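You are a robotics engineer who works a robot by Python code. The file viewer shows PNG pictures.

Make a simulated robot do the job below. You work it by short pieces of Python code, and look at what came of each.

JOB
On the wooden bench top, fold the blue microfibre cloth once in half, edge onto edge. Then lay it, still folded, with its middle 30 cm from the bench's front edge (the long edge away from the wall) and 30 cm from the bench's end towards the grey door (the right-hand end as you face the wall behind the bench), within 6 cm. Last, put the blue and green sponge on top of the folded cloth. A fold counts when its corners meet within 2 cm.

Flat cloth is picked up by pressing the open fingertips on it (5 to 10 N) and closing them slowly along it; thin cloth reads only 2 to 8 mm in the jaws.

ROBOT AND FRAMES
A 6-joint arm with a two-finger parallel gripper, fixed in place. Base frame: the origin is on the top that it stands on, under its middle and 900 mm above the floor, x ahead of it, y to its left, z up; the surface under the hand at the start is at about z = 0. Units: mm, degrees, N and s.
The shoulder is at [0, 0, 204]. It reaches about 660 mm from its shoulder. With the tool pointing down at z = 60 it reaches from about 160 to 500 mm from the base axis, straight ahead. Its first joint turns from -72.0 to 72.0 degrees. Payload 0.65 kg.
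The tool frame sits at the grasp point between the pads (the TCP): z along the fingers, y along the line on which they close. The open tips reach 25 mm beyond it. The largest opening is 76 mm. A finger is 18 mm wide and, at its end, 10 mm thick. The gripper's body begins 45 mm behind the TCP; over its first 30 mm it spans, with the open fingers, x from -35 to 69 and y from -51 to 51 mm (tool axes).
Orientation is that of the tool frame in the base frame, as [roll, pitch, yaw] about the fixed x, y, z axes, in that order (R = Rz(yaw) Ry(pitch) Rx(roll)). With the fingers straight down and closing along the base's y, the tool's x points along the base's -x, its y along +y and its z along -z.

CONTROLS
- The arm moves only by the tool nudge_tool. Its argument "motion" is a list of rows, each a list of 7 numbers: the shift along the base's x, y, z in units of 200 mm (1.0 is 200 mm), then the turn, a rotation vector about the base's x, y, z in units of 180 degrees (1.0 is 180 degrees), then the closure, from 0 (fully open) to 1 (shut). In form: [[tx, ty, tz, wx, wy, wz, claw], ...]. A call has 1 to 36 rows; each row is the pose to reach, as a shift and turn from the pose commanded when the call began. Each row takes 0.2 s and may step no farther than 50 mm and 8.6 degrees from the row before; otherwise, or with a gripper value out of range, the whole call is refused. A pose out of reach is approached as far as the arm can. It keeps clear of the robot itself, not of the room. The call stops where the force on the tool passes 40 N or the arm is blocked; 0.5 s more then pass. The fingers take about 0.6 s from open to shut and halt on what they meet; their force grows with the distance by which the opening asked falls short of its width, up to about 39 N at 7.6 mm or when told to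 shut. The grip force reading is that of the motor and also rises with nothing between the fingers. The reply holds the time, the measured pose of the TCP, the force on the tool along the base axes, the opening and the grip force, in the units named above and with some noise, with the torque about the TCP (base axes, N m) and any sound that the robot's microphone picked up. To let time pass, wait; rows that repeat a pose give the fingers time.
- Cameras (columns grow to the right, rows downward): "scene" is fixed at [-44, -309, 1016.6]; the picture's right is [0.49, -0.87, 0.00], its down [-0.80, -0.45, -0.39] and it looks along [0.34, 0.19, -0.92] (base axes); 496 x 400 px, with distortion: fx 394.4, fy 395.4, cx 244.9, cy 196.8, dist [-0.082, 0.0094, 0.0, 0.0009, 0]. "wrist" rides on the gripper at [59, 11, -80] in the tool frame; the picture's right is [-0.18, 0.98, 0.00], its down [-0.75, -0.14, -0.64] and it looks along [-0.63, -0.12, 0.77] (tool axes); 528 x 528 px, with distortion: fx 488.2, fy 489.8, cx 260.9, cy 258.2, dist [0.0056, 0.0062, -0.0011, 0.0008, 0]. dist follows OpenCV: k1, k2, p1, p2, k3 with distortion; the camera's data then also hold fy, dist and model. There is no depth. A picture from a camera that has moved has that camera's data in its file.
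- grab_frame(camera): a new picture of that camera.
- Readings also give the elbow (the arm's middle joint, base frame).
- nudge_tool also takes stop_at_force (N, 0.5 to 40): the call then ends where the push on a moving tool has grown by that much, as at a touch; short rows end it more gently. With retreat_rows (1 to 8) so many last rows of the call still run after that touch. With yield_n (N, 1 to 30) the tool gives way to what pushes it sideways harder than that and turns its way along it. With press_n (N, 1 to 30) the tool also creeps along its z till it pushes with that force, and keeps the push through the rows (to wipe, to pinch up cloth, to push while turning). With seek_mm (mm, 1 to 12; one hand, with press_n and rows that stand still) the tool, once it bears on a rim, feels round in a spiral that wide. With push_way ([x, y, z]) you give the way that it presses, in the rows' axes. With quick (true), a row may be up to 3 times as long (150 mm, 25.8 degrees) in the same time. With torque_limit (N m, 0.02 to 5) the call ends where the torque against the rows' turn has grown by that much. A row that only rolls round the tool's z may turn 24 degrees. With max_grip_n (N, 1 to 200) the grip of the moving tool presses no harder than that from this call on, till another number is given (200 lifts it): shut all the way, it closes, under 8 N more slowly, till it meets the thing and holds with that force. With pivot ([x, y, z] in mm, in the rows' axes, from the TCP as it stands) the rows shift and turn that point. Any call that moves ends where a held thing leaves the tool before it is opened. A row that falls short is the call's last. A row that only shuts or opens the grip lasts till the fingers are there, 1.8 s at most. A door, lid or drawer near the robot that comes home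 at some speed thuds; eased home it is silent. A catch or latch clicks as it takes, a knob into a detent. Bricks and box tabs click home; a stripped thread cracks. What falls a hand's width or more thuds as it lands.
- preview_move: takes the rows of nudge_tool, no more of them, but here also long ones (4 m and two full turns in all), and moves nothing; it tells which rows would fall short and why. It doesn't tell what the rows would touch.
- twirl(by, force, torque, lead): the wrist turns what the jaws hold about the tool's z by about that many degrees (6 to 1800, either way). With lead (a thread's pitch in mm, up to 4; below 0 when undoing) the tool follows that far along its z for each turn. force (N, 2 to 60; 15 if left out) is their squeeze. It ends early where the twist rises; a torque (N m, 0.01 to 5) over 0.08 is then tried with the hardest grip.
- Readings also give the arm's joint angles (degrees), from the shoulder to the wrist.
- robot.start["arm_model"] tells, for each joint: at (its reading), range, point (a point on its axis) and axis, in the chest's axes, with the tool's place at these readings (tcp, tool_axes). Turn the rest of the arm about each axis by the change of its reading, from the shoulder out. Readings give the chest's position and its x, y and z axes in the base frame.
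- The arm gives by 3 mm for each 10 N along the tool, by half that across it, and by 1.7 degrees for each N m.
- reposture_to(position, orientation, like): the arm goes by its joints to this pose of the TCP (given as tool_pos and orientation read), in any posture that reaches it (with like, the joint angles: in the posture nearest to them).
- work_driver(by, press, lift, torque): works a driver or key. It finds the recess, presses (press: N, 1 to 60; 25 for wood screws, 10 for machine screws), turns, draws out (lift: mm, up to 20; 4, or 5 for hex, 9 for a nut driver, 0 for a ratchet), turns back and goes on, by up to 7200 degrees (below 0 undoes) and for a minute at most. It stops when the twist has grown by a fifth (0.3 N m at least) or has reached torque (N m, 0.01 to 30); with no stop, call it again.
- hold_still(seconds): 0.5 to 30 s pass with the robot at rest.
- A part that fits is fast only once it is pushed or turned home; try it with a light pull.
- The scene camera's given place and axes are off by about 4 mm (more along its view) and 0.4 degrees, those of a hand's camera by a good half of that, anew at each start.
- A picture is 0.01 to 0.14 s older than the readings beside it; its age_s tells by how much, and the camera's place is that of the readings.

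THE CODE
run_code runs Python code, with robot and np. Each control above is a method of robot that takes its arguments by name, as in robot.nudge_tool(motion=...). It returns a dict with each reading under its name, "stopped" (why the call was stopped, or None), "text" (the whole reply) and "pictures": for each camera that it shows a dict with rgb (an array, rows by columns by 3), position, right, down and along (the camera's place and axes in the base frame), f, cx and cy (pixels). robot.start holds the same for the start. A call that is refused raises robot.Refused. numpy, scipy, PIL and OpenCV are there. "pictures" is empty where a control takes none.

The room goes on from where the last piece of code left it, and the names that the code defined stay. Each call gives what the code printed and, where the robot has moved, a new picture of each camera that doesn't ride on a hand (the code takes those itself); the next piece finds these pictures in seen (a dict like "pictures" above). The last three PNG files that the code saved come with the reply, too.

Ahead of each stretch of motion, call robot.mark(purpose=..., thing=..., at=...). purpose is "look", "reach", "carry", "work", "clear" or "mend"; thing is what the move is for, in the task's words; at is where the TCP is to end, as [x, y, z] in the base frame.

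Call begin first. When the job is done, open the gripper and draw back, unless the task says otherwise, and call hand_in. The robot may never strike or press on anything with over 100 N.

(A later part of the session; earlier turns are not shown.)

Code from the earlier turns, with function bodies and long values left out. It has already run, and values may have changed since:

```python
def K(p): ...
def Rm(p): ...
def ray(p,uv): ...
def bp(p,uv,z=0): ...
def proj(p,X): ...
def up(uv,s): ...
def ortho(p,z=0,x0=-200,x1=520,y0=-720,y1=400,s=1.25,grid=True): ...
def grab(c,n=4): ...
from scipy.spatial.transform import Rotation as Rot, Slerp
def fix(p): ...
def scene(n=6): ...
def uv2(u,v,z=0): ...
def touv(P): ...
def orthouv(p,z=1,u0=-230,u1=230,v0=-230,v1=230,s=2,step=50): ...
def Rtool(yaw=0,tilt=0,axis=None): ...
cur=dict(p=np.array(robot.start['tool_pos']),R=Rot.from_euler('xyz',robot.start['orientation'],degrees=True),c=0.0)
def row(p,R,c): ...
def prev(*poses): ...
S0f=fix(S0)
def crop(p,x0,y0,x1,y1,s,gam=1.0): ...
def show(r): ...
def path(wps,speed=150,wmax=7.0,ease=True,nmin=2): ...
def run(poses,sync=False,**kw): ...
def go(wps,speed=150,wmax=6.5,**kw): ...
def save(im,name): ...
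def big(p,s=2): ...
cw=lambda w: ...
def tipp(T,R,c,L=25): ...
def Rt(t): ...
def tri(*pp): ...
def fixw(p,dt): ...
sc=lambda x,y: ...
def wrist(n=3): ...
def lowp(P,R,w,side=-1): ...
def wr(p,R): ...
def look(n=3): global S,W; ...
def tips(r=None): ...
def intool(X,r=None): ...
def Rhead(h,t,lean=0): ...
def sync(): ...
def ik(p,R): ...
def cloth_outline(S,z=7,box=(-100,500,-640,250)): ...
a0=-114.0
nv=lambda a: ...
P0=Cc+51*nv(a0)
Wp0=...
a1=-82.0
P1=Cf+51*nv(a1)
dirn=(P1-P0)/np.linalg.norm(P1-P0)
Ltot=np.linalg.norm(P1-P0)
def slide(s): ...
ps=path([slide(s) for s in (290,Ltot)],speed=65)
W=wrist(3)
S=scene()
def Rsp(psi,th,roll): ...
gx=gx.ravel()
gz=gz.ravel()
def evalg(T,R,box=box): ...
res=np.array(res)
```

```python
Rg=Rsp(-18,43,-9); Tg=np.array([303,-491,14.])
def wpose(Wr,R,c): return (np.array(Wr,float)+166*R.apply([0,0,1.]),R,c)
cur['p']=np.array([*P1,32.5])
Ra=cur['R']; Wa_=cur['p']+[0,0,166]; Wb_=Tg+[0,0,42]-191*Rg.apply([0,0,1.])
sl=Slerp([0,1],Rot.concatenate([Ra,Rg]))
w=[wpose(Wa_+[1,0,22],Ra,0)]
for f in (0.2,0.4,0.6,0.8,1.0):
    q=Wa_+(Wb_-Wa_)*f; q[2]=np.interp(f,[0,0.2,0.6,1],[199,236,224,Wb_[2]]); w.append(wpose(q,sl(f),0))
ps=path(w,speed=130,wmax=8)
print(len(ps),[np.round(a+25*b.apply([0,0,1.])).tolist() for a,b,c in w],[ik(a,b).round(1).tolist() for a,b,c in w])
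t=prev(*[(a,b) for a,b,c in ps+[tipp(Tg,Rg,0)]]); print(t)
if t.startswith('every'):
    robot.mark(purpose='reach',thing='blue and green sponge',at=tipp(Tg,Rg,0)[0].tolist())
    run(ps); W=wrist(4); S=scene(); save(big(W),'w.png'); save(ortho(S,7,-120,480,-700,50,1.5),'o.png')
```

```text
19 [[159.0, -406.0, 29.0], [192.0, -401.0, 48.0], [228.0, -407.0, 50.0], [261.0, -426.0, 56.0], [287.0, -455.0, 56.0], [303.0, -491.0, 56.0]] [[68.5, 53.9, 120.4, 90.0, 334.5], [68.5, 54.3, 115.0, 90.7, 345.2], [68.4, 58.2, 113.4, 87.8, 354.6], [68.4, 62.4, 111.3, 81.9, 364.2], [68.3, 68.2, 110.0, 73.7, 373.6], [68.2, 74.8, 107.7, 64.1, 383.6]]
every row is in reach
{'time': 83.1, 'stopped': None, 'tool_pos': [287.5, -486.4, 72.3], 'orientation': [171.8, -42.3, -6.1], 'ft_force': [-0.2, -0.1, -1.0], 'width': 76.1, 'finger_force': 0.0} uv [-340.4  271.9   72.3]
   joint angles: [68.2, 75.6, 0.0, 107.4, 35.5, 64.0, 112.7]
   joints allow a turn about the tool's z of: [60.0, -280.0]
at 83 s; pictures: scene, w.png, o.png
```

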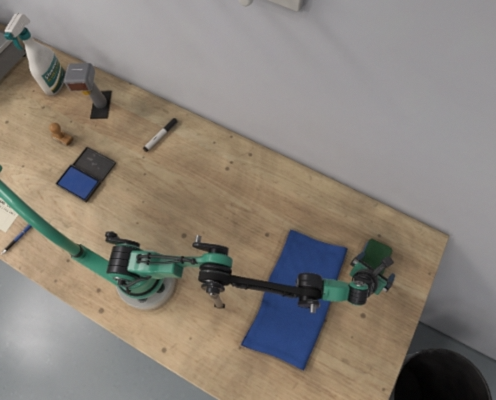

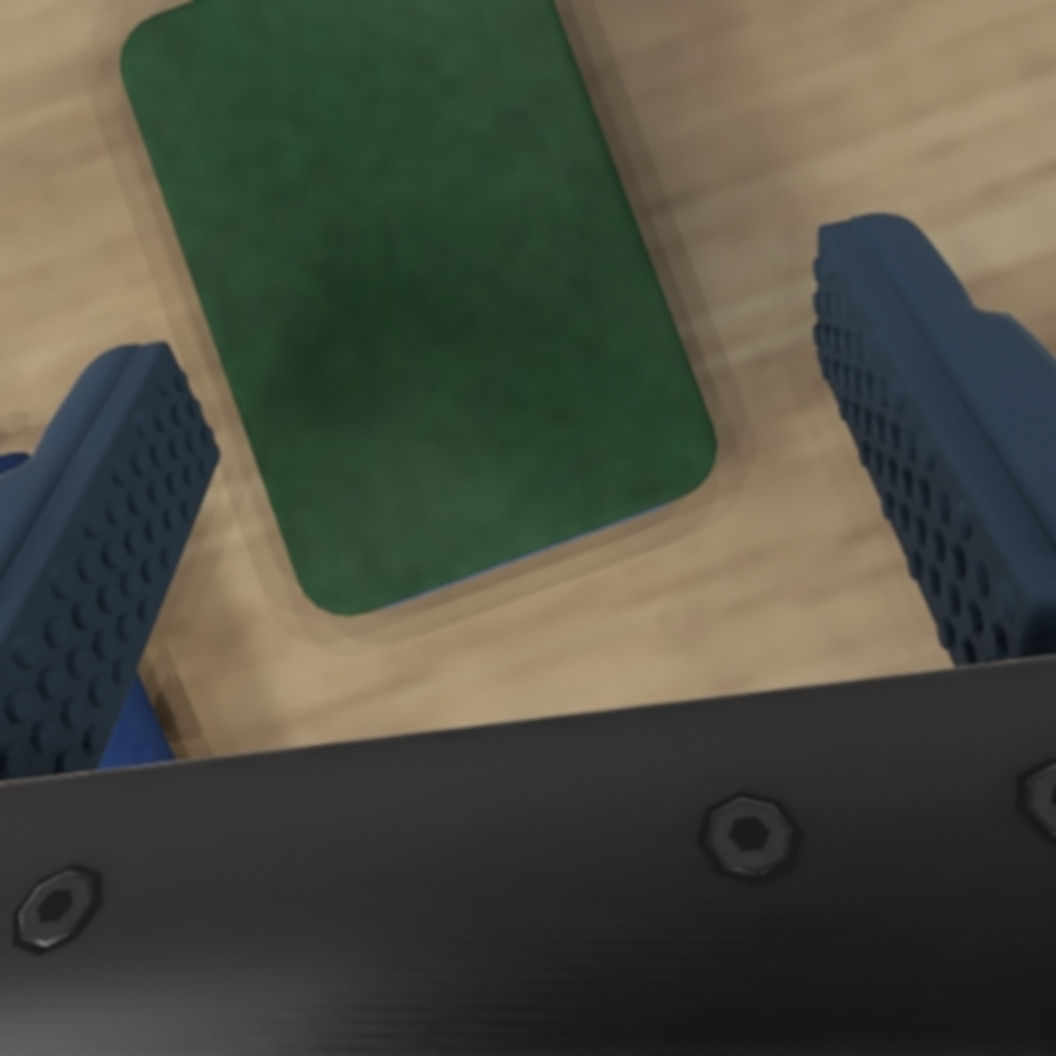

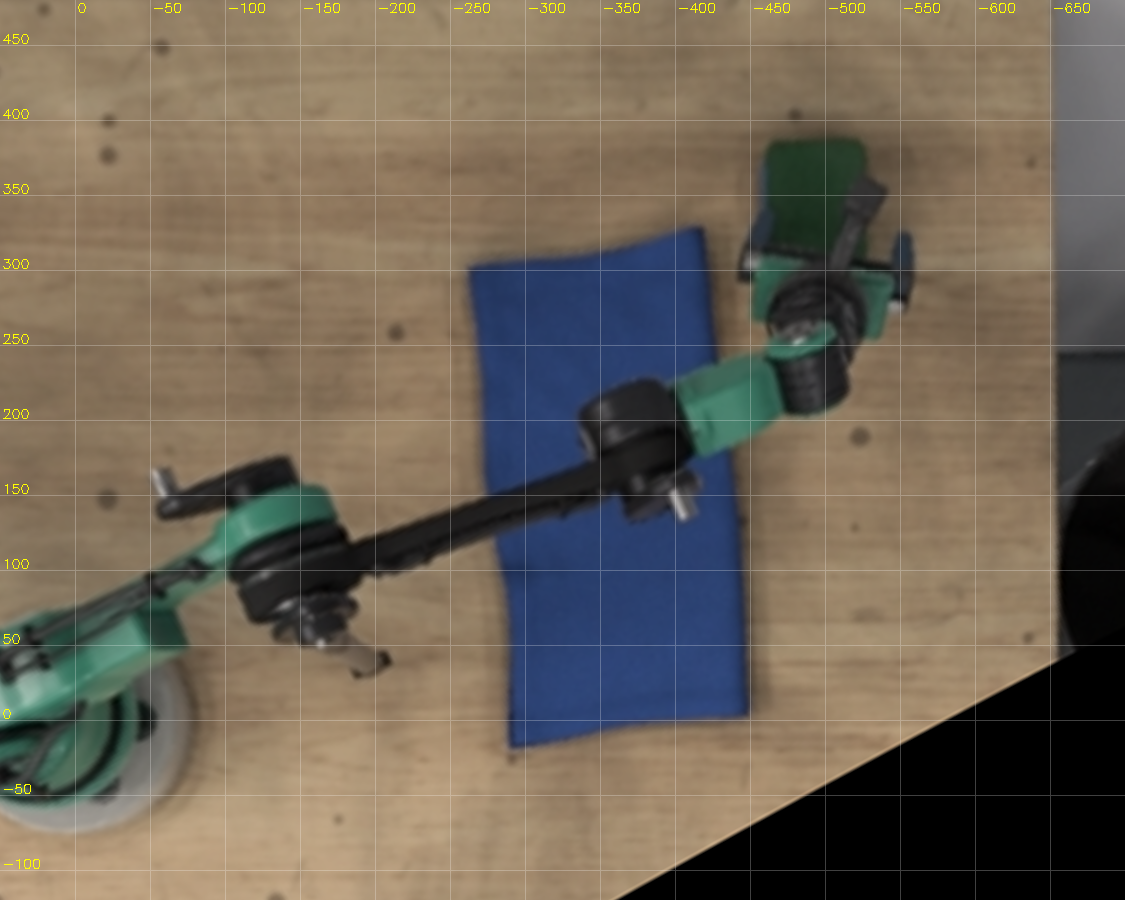

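```python
Ws=W
pts={'left':[[128,92],[210,330],[292,568]],'right':[[556,2],[635,212],[712,425]],'near':[[385,607],[540,551],[685,497]],'far':[[150,18],[192,2]]}
for z in (24,28,32):
    print(z,{k:bp(Ws,up(v,2),z)[:,:2].round(1).tolist() for k,v in pts.items()})
print('cam',Ws['position'])
print('fingers',bp(Ws,up([[165,342],[821,226]],2),60))
R=Rot.from_euler('xyz',last['orientation'],degrees=True); Tm=np.array(last['tool_pos'])+25*R.apply([0,0,1.]); print('tips',Tm,Tm+38*R.apply([0,1,0.]),Tm-38*R.apply([0,1,0.]))
a=ortho(Ws,28,240,420,-560,-400,4,grid=True); b=ortho(S0f,28,240,420,-560,-400,4,grid=True); save(np.hstack([a,b]),'o.png')
```

```text
24 {'left': [[365.4, -450.9], [325.6, -451.0], [286.7, -451.2]], 'right': [[356.0, -518.5], [320.7, -518.9], [285.8, -518.8]], 'near': [[276.4, -462.7], [276.5, -487.7], [276.9, -511.2]], 'far': [[375.4, -457.9], [375.6, -464.9]]}
28 {'left': [[363.0, -451.8], [324.2, -452.0], [286.4, -452.2]], 'right': [[353.8, -517.7], [319.4, -518.1], [285.5, -518.0]], 'near': [[276.3, -463.3], [276.4, -487.7], [276.8, -510.6]], 'far': [[372.7, -458.7], [372.8, -465.5]]}
32 {'left': [[360.5, -452.8], [322.8, -453.0], [286.0, -453.1]], 'right': [[351.6, -516.9], [318.2, -517.2], [285.2, -517.1]], 'near': [[276.3, -464.0], [276.4, -487.7], [276.7, -509.9]], 'far': [[370.0, -459.5], [370.1, -466.1]]}
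cam [ 274.3 -487.2  172.5]
fingers [[ 313.6 -454.3   60. ]
 [ 300.5 -530.9   60. ]]
tips [ 303.7 -491.7   54. ] [ 296.1 -528.7   58. ] [ 311.3 -454.7   50. ]
at 83 s; pictures: o.png
```

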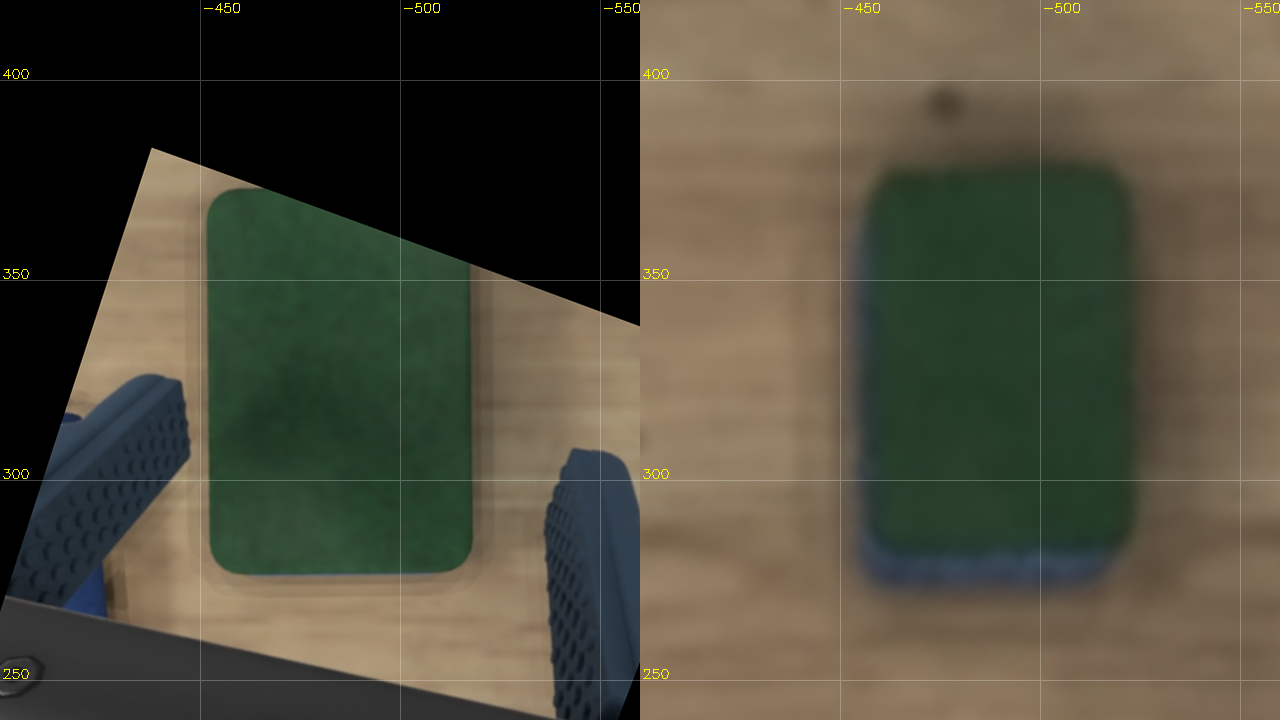

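```python
box=np.array([[276.5,371.5],[-517.6,-452.5],[0,30.]])
res=[]
for psi in range(-20,-11,1):
  for th in range(39,49,2):
    for roll in range(-14,-3,2):
      R=Rsp(psi,th,roll); y=R.apply([0,1.,0]); mis=np.degrees(np.arccos(abs(y[1])))
      for Tx in (296,299,302,305):
        for Tz in (13,15):
          for Ty in (-488,-487,-486,-485):
            T=np.array([Tx,Ty,Tz],float); J=ik(T-25*R.apply([0,0,1.]),R)
            if J[0]>68.6 or J[1]>83.2 or J[4]>396: continue
            o,_=evalg(T,R,box)
            if min(o['near'][2],o['far'][2])<2.5: continue
            res.append((min(o['near'][0],o['far'][0]),min(o['near'][1],o['far'][1]),mis,psi,th,roll,Tx,Ty,Tz,*J[:3],J[4]))
res=np.array(res); np.set_printoptions(linewidth=200)
for a in (200,240,280):
    q=res[res[:,0]>=a]
    if len(q): print(a); print(q[np.argsort(-q[:,1])[:4]])
```

```text
200
[[ 224.     3.2    9.4  -15.    39.   -12.   296.  -486.    15.    68.3   83.   109.   389.8]
 [ 231.4    3.     9.5  -15.    39.   -10.   296.  -486.    15.    68.3   83.   109.   389.8]
 [ 235.2    2.9   10.1  -15.    39.    -8.   296.  -486.    15.    68.3   83.   109.   389.8]
 [ 224.     2.9   10.3  -16.    39.   -10.   296.  -486.    15.    68.2   82.   110.   388.1]]
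240
[[ 250.1    2.6    9.9  -15.    41.   -10.   299.  -486.    15.    68.5   82.8  110.5  388.3]
 [ 253.8    2.6   11.   -16.    39.    -8.   296.  -486.    13.    68.2   82.4  110.2  388.3]
 [ 257.6    2.5   11.   -16.    43.   -10.   302.  -487.    15.    68.5   82.2  112.5  386.2]
 [ 257.6    2.5   10.6  -16.    41.   -10.   302.  -487.    15.    68.    82.9  110.3  388.6]]
280
[[ 287.4    2.3   10.4  -15.    41.    -8.   299.  -486.    13.    68.5   83.2  110.7  388.6]
 [ 283.7    2.1   11.2  -16.    41.    -8.   299.  -487.    13.    68.4   82.7  111.2  387.7]
 [ 287.4    2.1   11.   -16.    39.    -8.   299.  -486.    13.    67.9   83.1  109.5  389.4]
 [ 283.7    1.9   11.2  -16.    41.    -8.   299.  -486.    13.    68.3   82.2  111.7  386.8]]
at 83 s; pictures: none, as the robot has not moved
```

```python
Rg2=Rsp(-16,42,-9); Tg=np.array([299.5,-485.7,15.5]); sl=Slerp([0,1],Rot.concatenate([Rg,Rg2]))
ps=[tipp([301,-488,52],sl(.5),0),tipp(Tg+[0,0,31],Rg2,0)]+[tipp(Tg+[0,0,z],Rg2,0) for z in (26,21,16,11,7,3,0)]
t=prev(*[(a,b) for a,b,c in ps]); print(t)
if t.startswith('every'):
    r=run(ps,stop_at_force=3); W=wrist(3); save(big(W),'w.png')
    R=Rot.from_euler('xyz',last['orientation'],degrees=True); Tm=np.array(last['tool_pos'])+25*R.apply([0,0,1.]); print('tips',Tm,evalg(Tm,R,box))
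```

```text
every row is in reach
{'time': 85.2, 'stopped': None, 'tool_pos': [284.1, -480.3, 32.6], 'orientation': [171.9, -41.6, -4.2], 'ft_force': [-0.1, 1.4, 1.1], 'width': 76.1, 'finger_force': 0.1} uv [-336.7  265.9   32.6]
   joint angles: [68.6, 82.3, 0.0, 112.3, 35.7, 65.8, 110.8]
   joints allow a turn about the tool's z of: [60.0, -280.0]
tips [ 300.2 -485.    14.1] ({'far': (np.float64(272.4884792626728), np.float64(0.6685576986809565), np.float64(12.120114609698447)), 'near': (np.float64(481.5207373271889), np.float64(4.250049294566907), np.float64(3.05866680120237))}, array([ 68.4,  81.1, 113.4,  65.6, 384.2]))
at 85 s; pictures: scene, w.png
```

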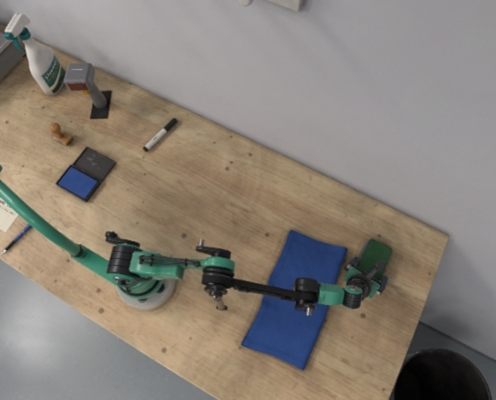

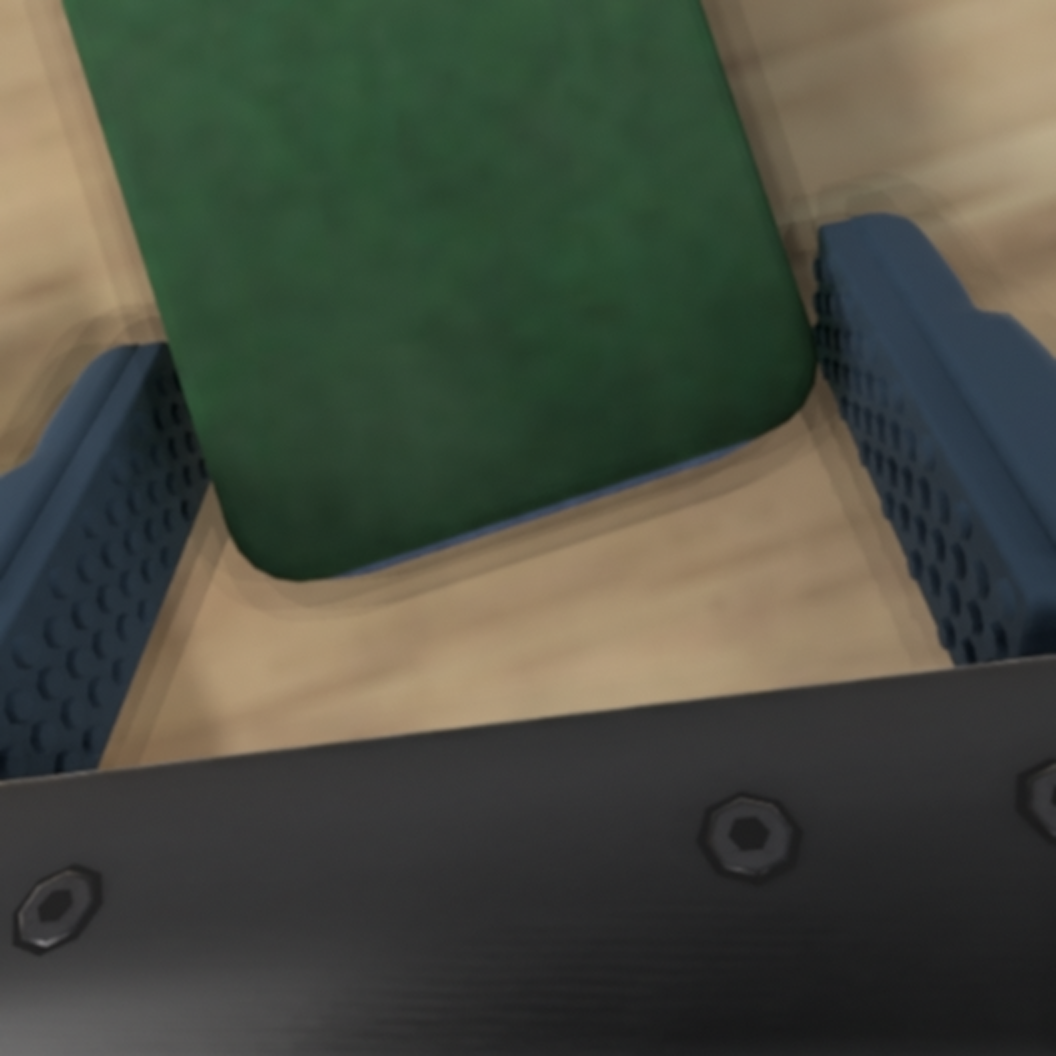

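```python
p=cur['p'].copy()
r=run([(p,Rg2,1),(p,Rg2,1),(p,Rg2,1)],max_grip_n=9)
W1=wrist(2)
if r['width']>40:
    robot.mark(purpose='carry',thing='blue and green sponge',at=[160,-315,42])
    go([(p+[-3,5,25],Rg2,1),(p+[-8,14,48],Rg2,1)],speed=80)
W=wrist(3); save(np.hstack([W1['rgb'],W['rgb']]),'w.png'); S=scene(); save(crop(S,300,210,420,330,8,0.7),'s.png')
```

```text
{'time': 88.5, 'stopped': None, 'tool_pos': [283.9, -480.3, 32.3], 'orientation': [171.9, -41.5, -4.4], 'ft_force': [-0.6, -0.6, 0.4], 'width': 42.1, 'finger_force': 5.2} uv [-336.8  265.8   32.3]
   mean force: [-0.29, -0.02, 0.5]
   joint angles: [68.6, 82.3, 0.0, 112.2, 35.5, 65.8, 110.9]
   joints allow a turn about the tool's z of: [60.0, -280.0]
{'time': 90.1, 'stopped': None, 'tool_pos': [275.3, -466.8, 80.7], 'orientation': [172.0, -41.3, -4.3], 'ft_force': [0.3, -0.2, -0.9], 'width': 60.0, 'finger_force': 1.7} uv [-329.1  251.7   80.7]
   joint angles: [68.8, 66.8, 0.0, 113.3, 35.5, 65.9, 110.8]
   joints allow a turn about the tool's z of: [60.0, -280.0]
at 90 s; pictures: scene, w.png, s.png
```

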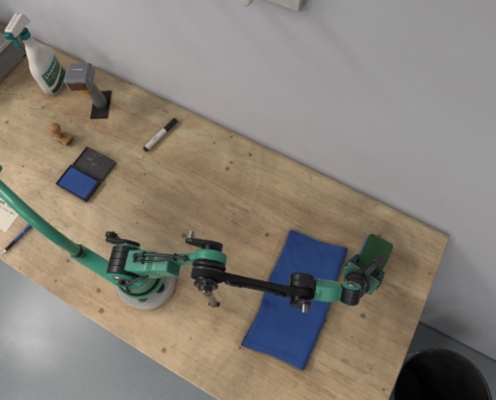

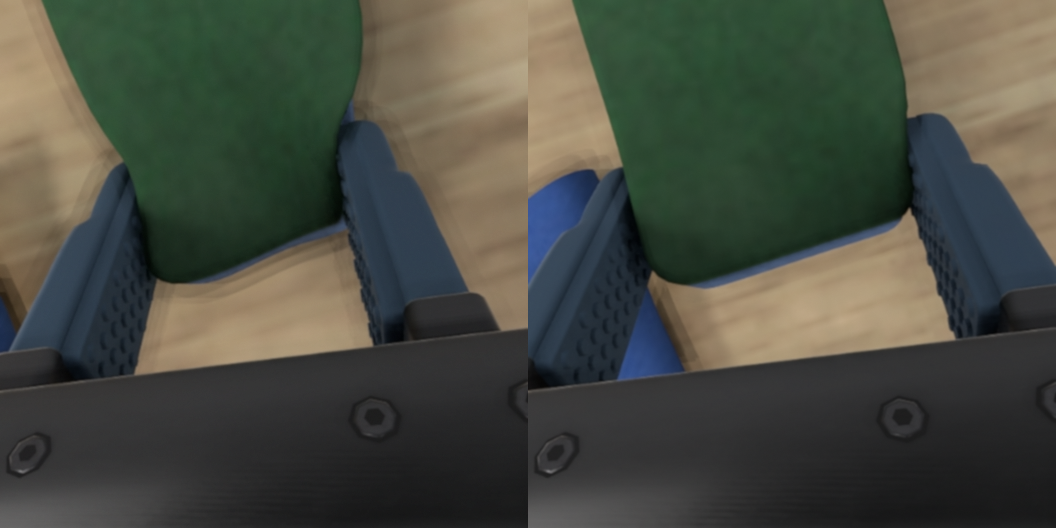

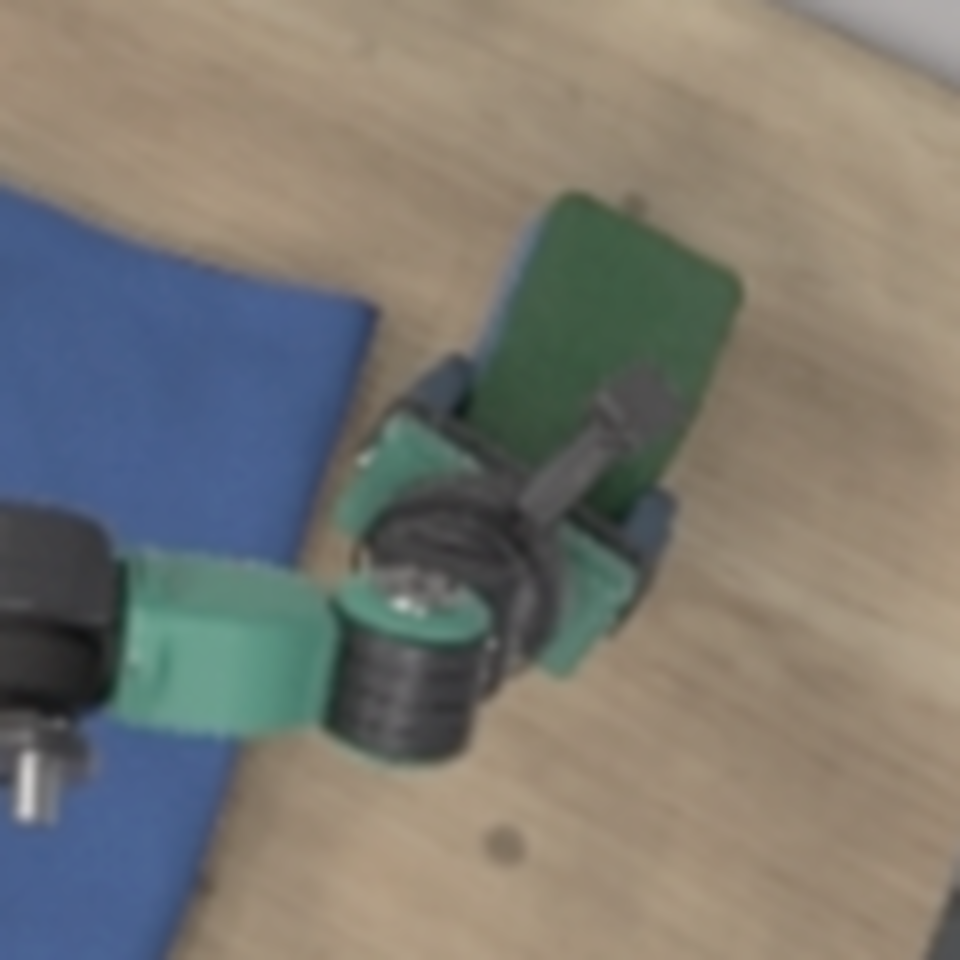

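```python
s8=lambda x,y:up([[x,y]],8)+[300,210]
for z in (68,78,88): print(z,bp(S,np.vstack([s8(562,185),s8(752,283),s8(480,385),s8(668,475)]),z)[:,:2].round().tolist())
Rnow=Rot.from_euler('xyz',last['orientation'],degrees=True)
off_t=Rg2.inv().apply([40,-4.7,-17.3])
def place(Cxy,dl,dp,z=23.5):
    R=Rot.from_euler('z',dl,degrees=True)*Rot.from_euler('y',dp,degrees=True)*Rg2
    return np.array([*Cxy,z])-R.apply(off_t),R
for Cxy,dl,dp in [((178,-358),-50,3),((178,-358),-55,3),((170,-356),-55,5),((185,-360),-52,2),((165,-355),-55,6),((180,-358),-48,4)]:
    p_,R_=place(Cxy,dl,dp); print(Cxy,dl,dp,ik(p_,R_),prev((p_+[0,0,40],R_),(p_,R_))[:110])
```

```text
68 [[371.0, -447.0], [371.0, -512.0], [299.0, -449.0], [301.0, -512.0]]
78 [[367.0, -445.0], [366.0, -510.0], [295.0, -448.0], [297.0, -509.0]]
88 [[362.0, -444.0], [362.0, -508.0], [291.0, -446.0], [294.0, -507.0]]
(178, -358) -50 3 [ 63.   35.1 168.5  51.  158.1] would fall short: row 1, 2 (row 1: joint 6 at its end (1 is at the shoulder); short by 4.0 mm and 1.0 degrees;
(178, -358) -55 3 [ 60.2  35.2 168.3  51.9 159.2] would fall short: row 1, 2 (row 1: joint 6 at its end (1 is at the shoulder); short by 23.0 mm and 7.0 degrees
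(170, -356) -55 5 [ 61.4  33.3 166.8  53.6 157.9] would fall short: row 1, 2 (row 1: joint 6 at its end (1 is at the shoulder); short by 21.0 mm and 7.0 degrees
(185, -360) -52 2 [ 60.8  36.2 168.7  50.4 161.4] would fall short: row 1, 2 (row 1: joint 6 at its end (1 is at the shoulder); short by 14.0 mm and 4.0 degrees
(165, -355) -55 6 [ 62.2  32.4 166.2  54.5 157. ] would fall short: row 1, 2 (row 1: joint 6 at its end (1 is at the shoulder); short by 18.0 mm and 6.0 degrees
(180, -358) -48 4 [ 63.5  34.5 167.   51.9 161. ] every row is in reach
at 90 s; pictures: scene
```

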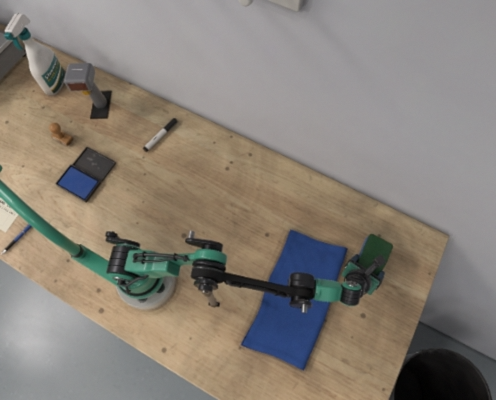

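```python
pp,Rp=place((187,-358),-45,4,z=25); print(ik(pp,Rp))
sl=Slerp([0,1],Rot.concatenate([Rg2,Rp])); cs=cw(52)
W0_=cur['p']-166*Rg2.apply([0,0,1.]); W1_=pp+[0,0,28]-166*Rp.apply([0,0,1.])
cur['c']=cs
w=[wpose(W0_+(W1_-W0_)*f+[2*np.sin(np.pi*f),0,dz],sl(f),cs) for f,dz in ((0.3,6),(0.65,10),(0.93,8))]+[(pp+[0,0,18],Rp,cs),(pp+[0,0,8],Rp,cs)]
ps=path(w,speed=110)
t=prev(*[(a,b) for a,b,c in ps+[(pp+[0,0,-2],Rp,cs)]]); print(len(ps),t)
if t.startswith('every'):
    robot.mark(purpose='carry',thing='blue and green sponge',at=pp.tolist())
    r=run(ps,max_grip_n=200); W=wrist(3); save(big(W),'w.png'); S=scene(); save(ortho(S,7,-120,480,-700,50,1.5),'o.png')
```

```text
[ 63.8  34.2 165.8  51.8 164.1]
12 every row is in reach
{'time': 91.0, 'stopped': 'stopped in row 3: the held thing left the tool; the commanded pose is now the measured one', 'tool_pos': [272.0, -463.9, 80.7], 'orientation': [171.7, -41.3, -5.4], 'ft_force': [-0.7, -0.2, -0.2], 'width': 50.4, 'finger_force': 3.2} uv [-328.2  247.4   80.7]
   joint angles: [68.8, 64.2, 0.0, 115.9, 34.9, 65.2, 111.8]
   joints allow a turn about the tool's z of: [60.0, -280.0]
   stopped in row 3: the held thing left the tool; the commanded pose is now the measured one
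at 91 s; pictures: scene, w.png, o.png
```

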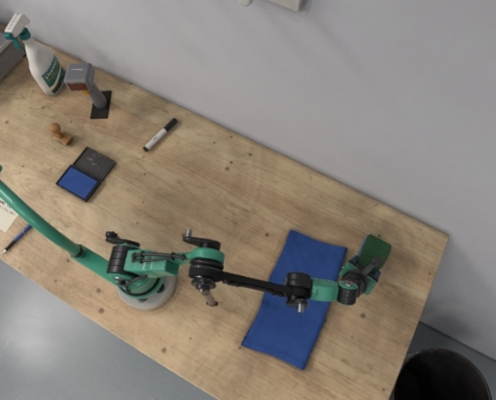

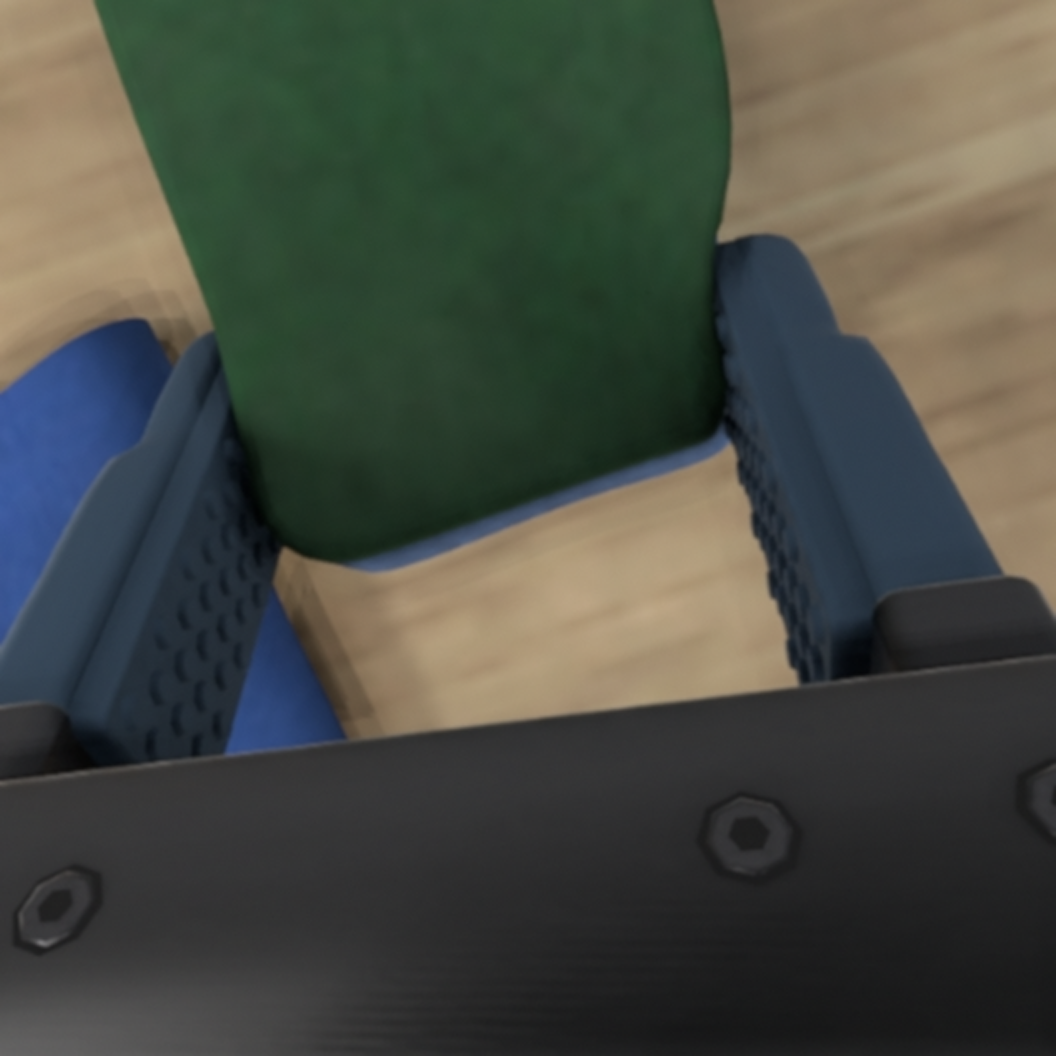

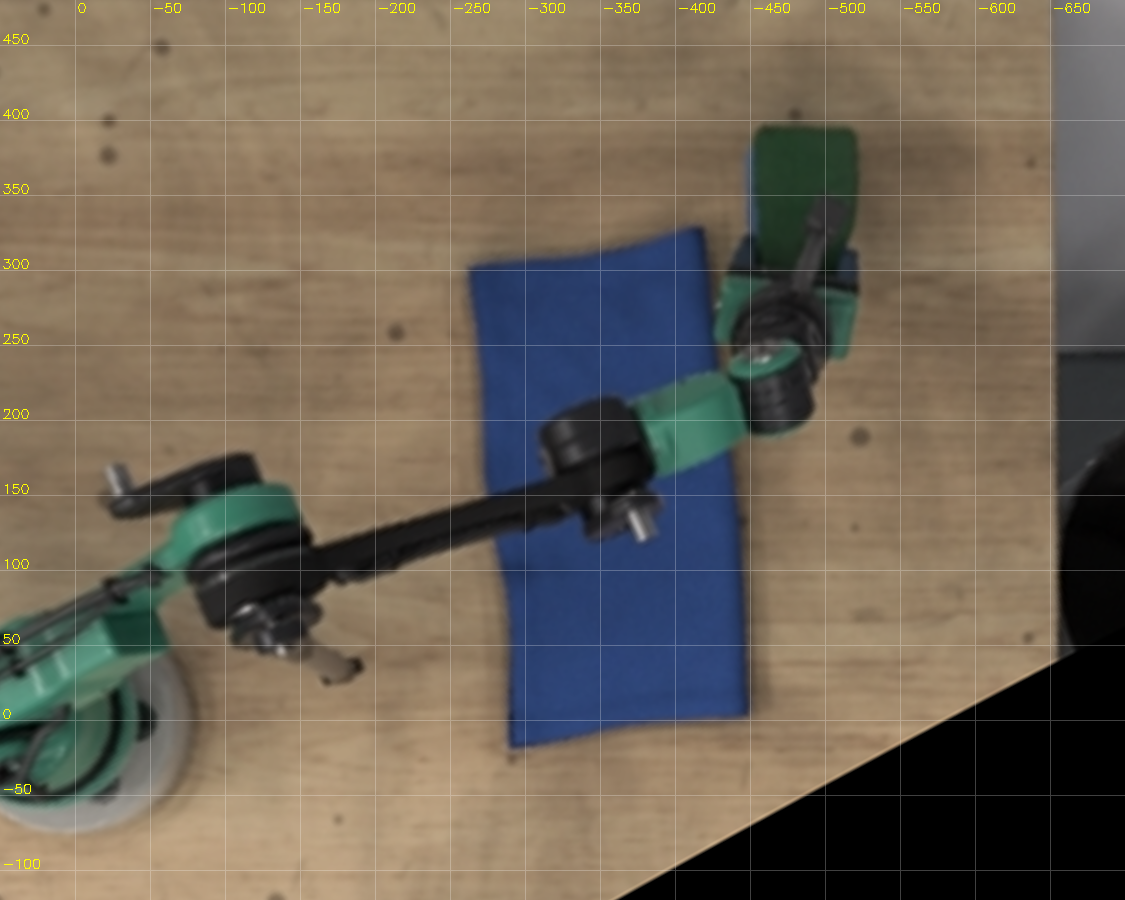

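```python
sync(); cur['c']=cs
sl=Slerp([0,1],Rot.concatenate([cur['R'],Rp])); W0_=cur['p']-166*cur['R'].apply([0,0,1.])
w=[wpose(W0_+(W1_-W0_)*f+[2*np.sin(np.pi*f),0,dz],sl(f),cs) for f,dz in ((0.3,6),(0.65,10),(0.93,8))]+[(pp+[0,0,18],Rp,cs),(pp+[0,0,8],Rp,cs)]
ps=path(w,speed=110)
t=prev(*[(a,b) for a,b,c in ps+[(pp+[0,0,-2],Rp,cs)]]); print(len(ps),t)
if t.startswith('every'):
    r=run(ps); W=wrist(3); save(big(W),'w.png'); S=scene(); save(ortho(S,7,-120,480,-700,50,1.5),'o.png')
```

```text
12 every row is in reach
{'time': 93.8, 'stopped': None, 'tool_pos': [162.0, -325.4, 52.2], 'orientation': [172.2, -37.5, -49.0], 'ft_force': [0.8, 0.2, -0.4], 'width': 52.2, 'finger_force': 3.4} uv [-260.1   84.2   52.2]
   joint angles: [64.2, 31.2, 0.0, 163.1, 2.1, 52.0, 166.6]
   joints allow a turn about the tool's z of: [0.0, -340.0]
at 94 s; pictures: scene, w.png, o.png
```

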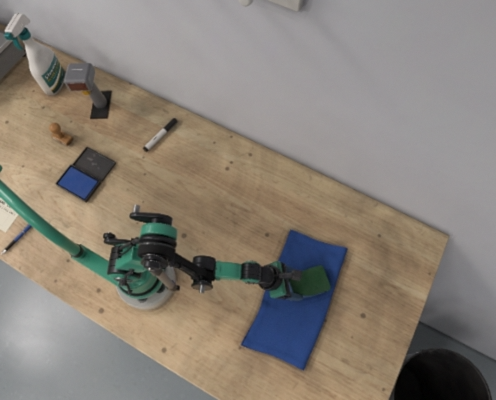

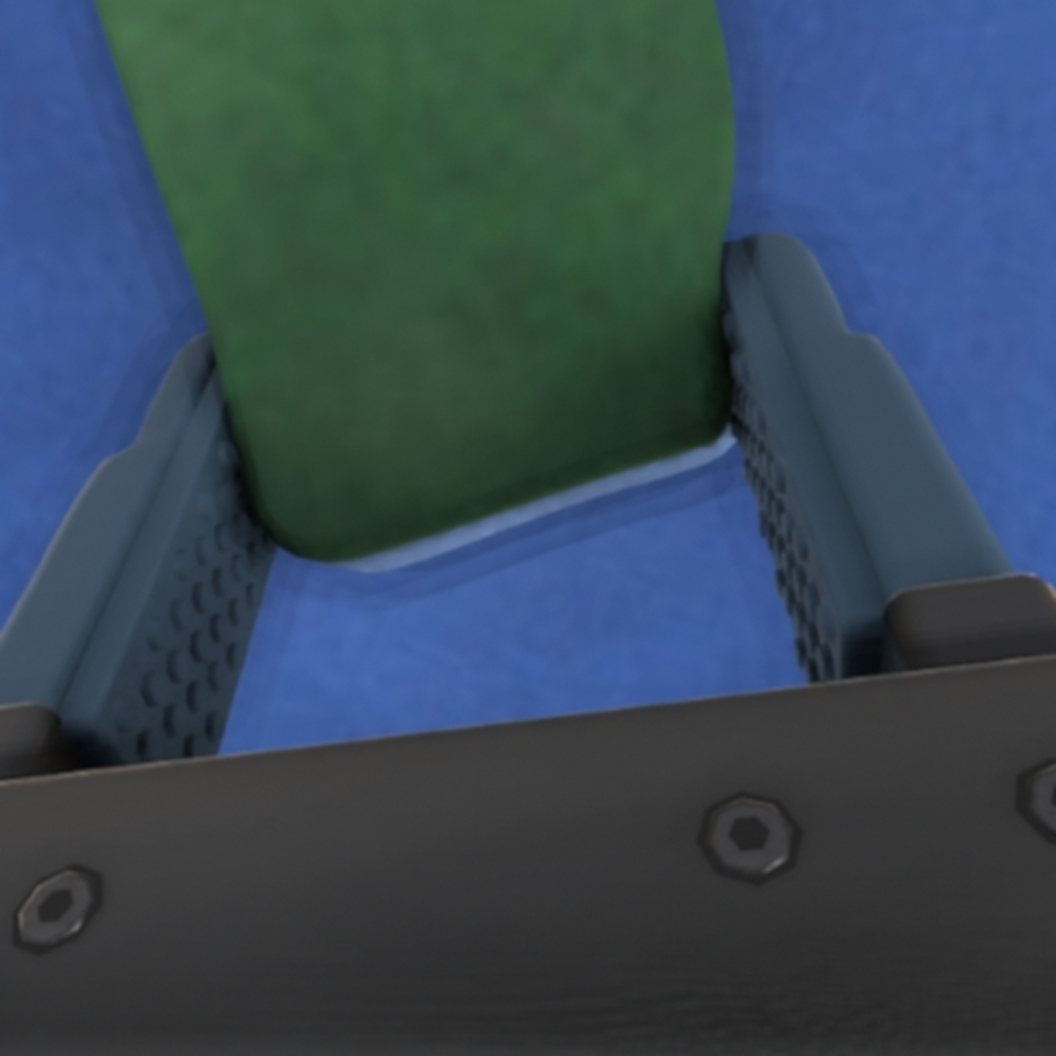

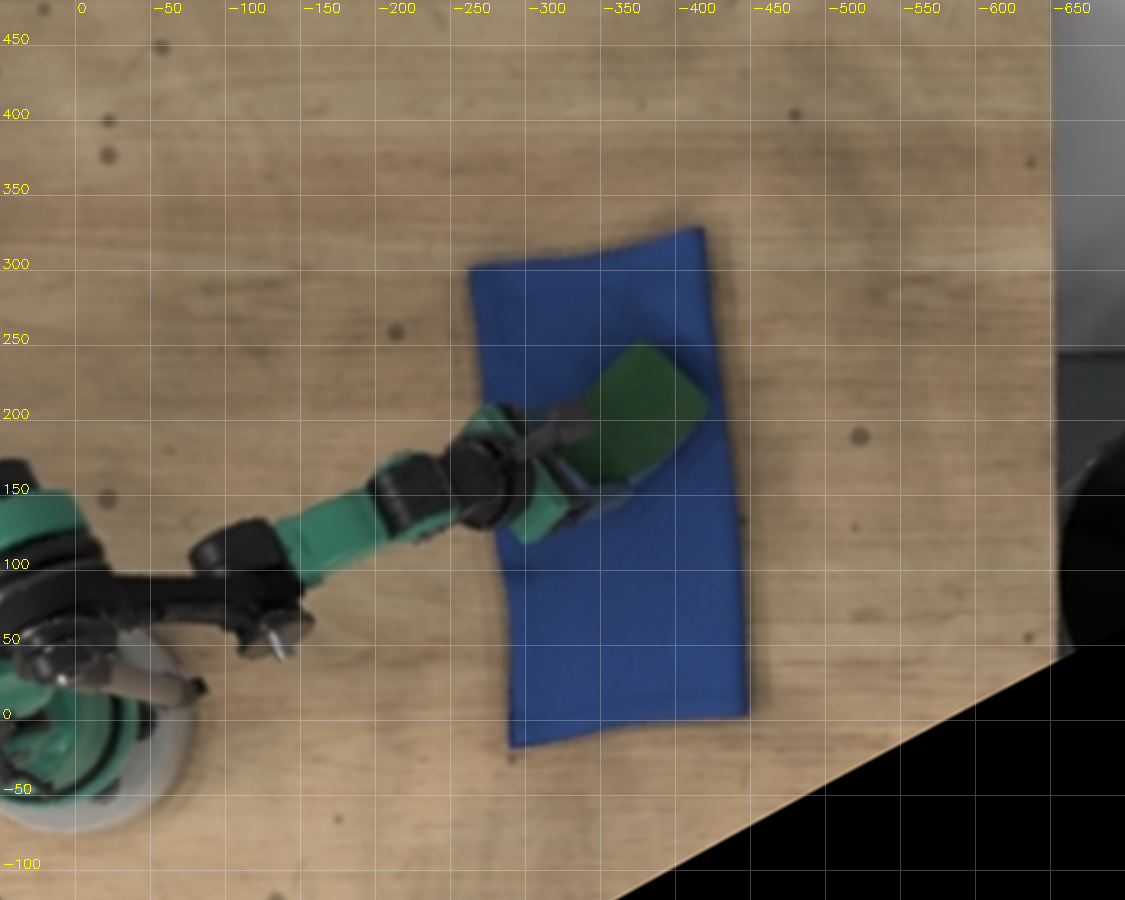

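```python
print(pp)
r=run([(pp+[0,0,z],Rp,cs) for z in (5,2.5,0,-2)],stop_at_force=2.5)
p=cur['p'].copy()
robot.mark(purpose='clear',thing='blue and green sponge',at=[265,-235,150])
run([(p,Rp,cw(60)),(p,Rp,cw(68)),(p,Rp,0),(p,Rp,0)])
W1=wrist(2)
Rend=Rsp(-42,30,-4); sl=Slerp([0,1],Rot.concatenate([Rp,Rend]))
w=[(p+[-2,4,25],Rp,0),(p+[4,14,62],sl(0.1),0),(np.array([215,-270,140.]),sl(0.55),0),(np.array([265,-235,150.]),Rend,0)]
ps=path(w,speed=130); t=prev(*[(a,b) for a,b,c in ps]); print(t)
if t.startswith('every'): run(ps)
W=wrist(4); save(big(W),'w.png'); S=scene(12); save(ortho(S,7,-200,520,-700,50,1.5),'o.png'); save(W1['rgb'],'w1.png')
```

```text
[ 163.  -327.3   45. ]
{'time': 94.9, 'stopped': None, 'tool_pos': [162.6, -325.6, 43.6], 'orientation': [172.2, -37.5, -49.0], 'ft_force': [-0.3, -0.2, 0.8], 'width': 52.2, 'finger_force': 3.5} uv [-260.    84.8   43.6]
   joint angles: [64.2, 34.8, 0.0, 166.2, 2.1, 52.0, 166.6]
   joints allow a turn about the tool's z of: [0.0, -340.0]
{'time': 96.7, 'stopped': None, 'tool_pos': [163.5, -325.1, 42.7], 'orientation': [172.1, -37.4, -49.4], 'ft_force': [-0.2, -0.4, 0.1], 'width': 76.3, 'finger_force': 0.0} uv [-259.1   85.4   42.7]
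   mean force: [0.08, -0.12, 0.53]
   joint angles: [64.0, 35.1, 0.0, 166.5, 1.5, 51.9, 167.5]
   joints allow a turn about the tool's z of: [0.0, -340.0]
would fall short: row 8, 9, 10 (row 8: joint 6 at its end (1 is at the shoulder); short by 27.0 mm and 3.0 degrees; no clear posture reaches the last pose from here; it does with the tool turned by [10.0, -8.0, 7.0] degrees about the base axes)
at 97 s; pictures: scene, w.png, o.png, w1.png
```

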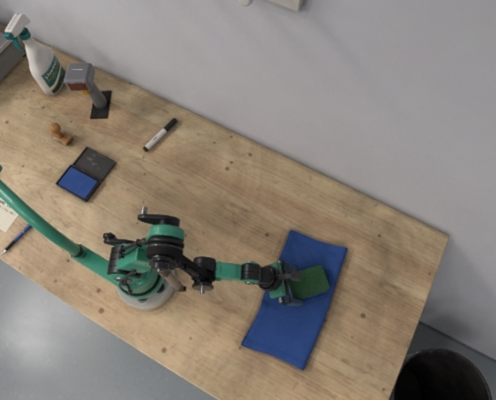

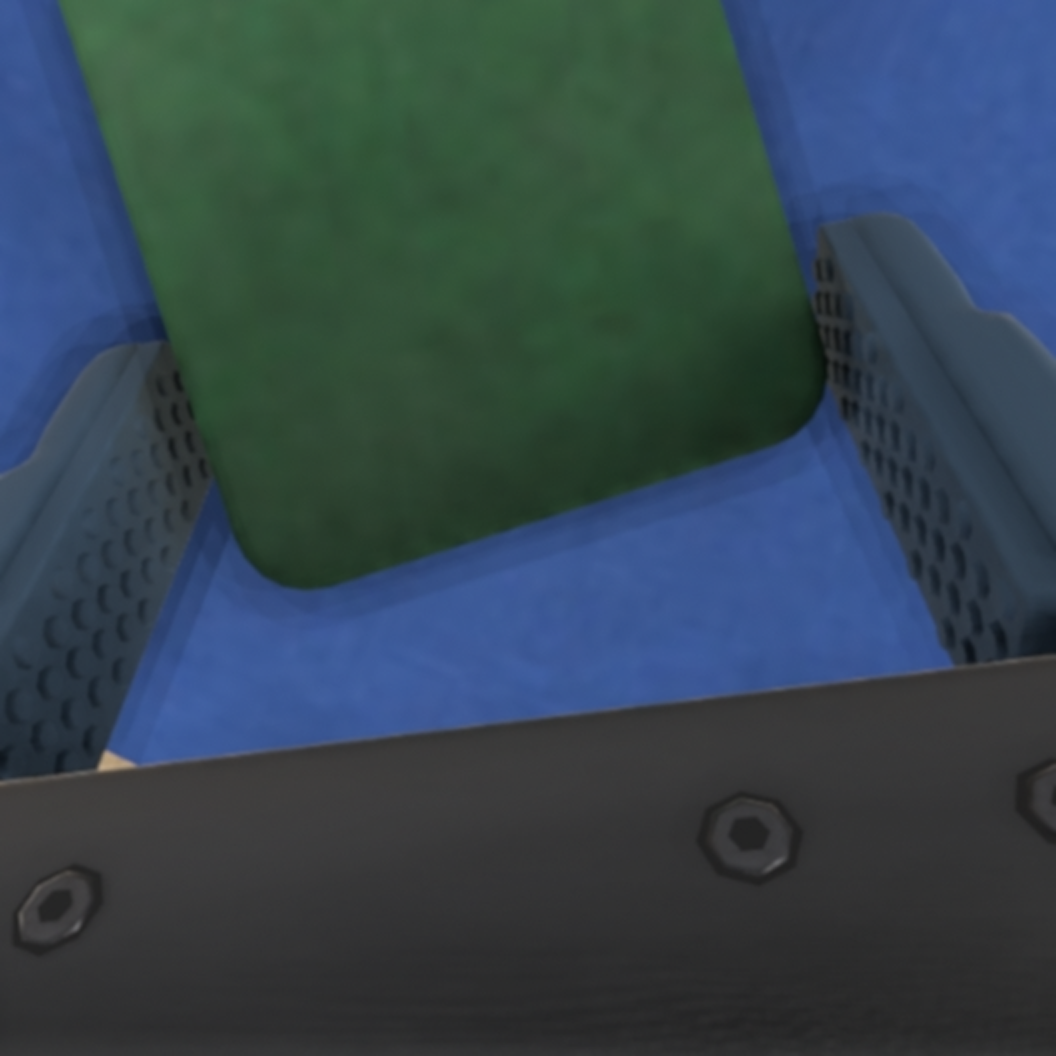

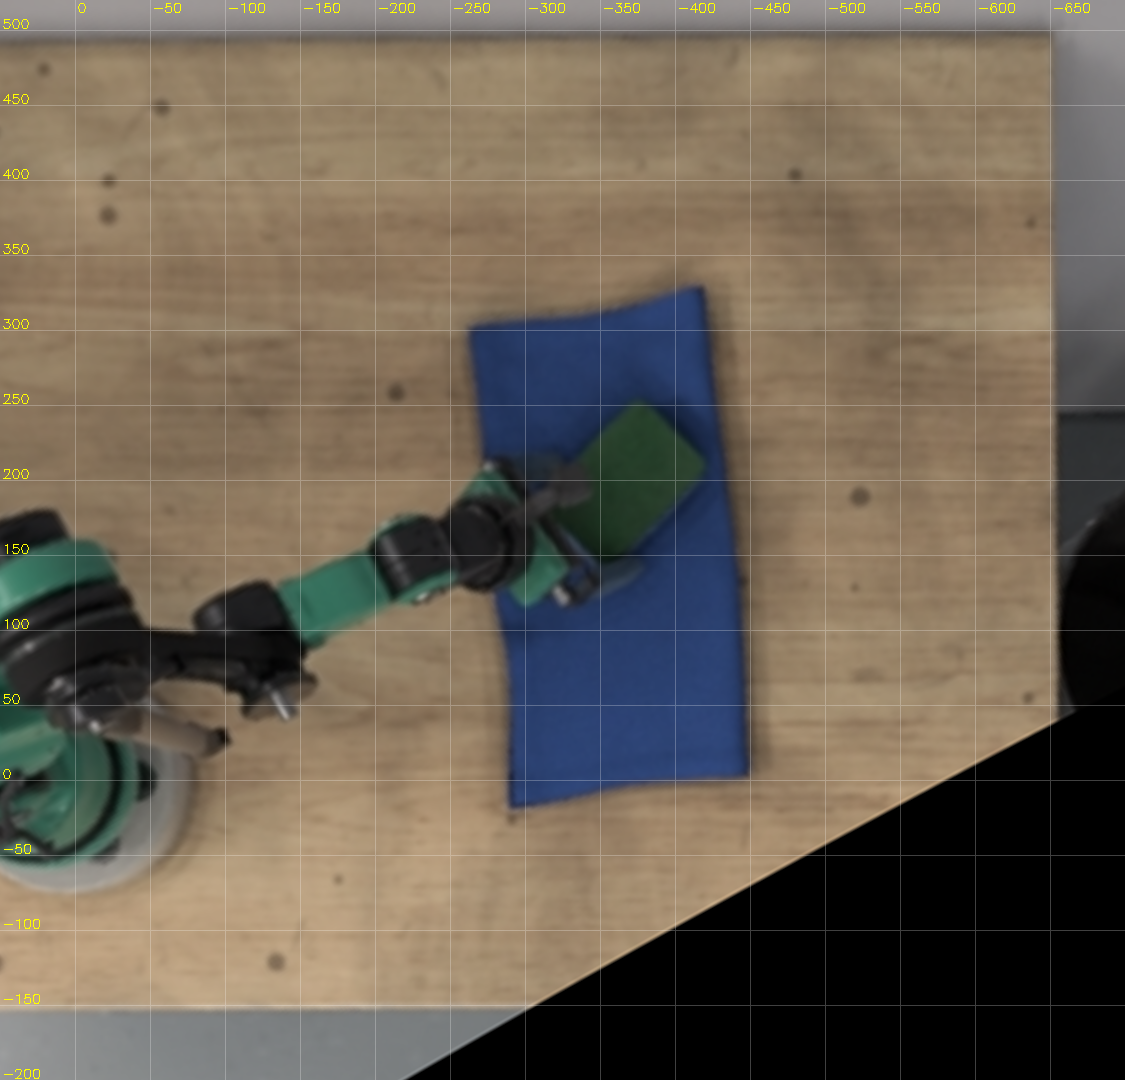

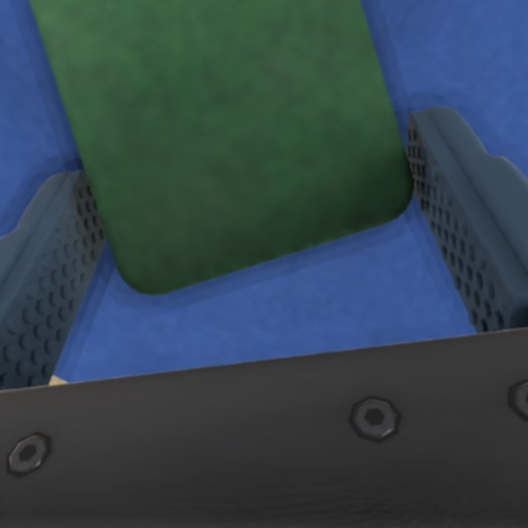

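```python
Rend=Rsp(-12,28,0); sl=Slerp([0,1],Rot.concatenate([Rp,Rend]))
w=[(p+[-2,3,25],Rp,0),(p+[3,10,60],sl(0.08),0),(np.array([215,-275,135.]),sl(0.55),0),(np.array([268,-240,150.]),Rend,0)]
ps=path(w,speed=130); t=prev(*[(a,b) for a,b,c in ps]); print(t)
if t.startswith('every'):
    robot.mark(purpose='clear',thing='blue and green sponge',at=[268,-240,150])
    run(ps)
    W=wrist(4); save(big(W),'w.png'); S=scene(16); save(ortho(S,7,-200,520,-700,50,1.5),'o.png'); save(crop(S,225,215,365,385,7,0.7),'s.png')
```

```text
every row is in reach
{'time': 99.2, 'stopped': None, 'tool_pos': [267.9, -239.1, 150.1], 'orientation': [-179.8, -27.7, -12.4], 'ft_force': [0.4, 0.8, 0.0], 'width': 76.3, 'finger_force': 0.0} uv [-133.4  135.2  150.1]
   joint angles: [49.2, 7.1, 0.0, 121.8, 17.7, 68.4, 139.7]
   joints allow a turn about the tool's z of: [30.0, -310.0]
at 99 s; pictures: scene, w.png, o.png, s.png
```

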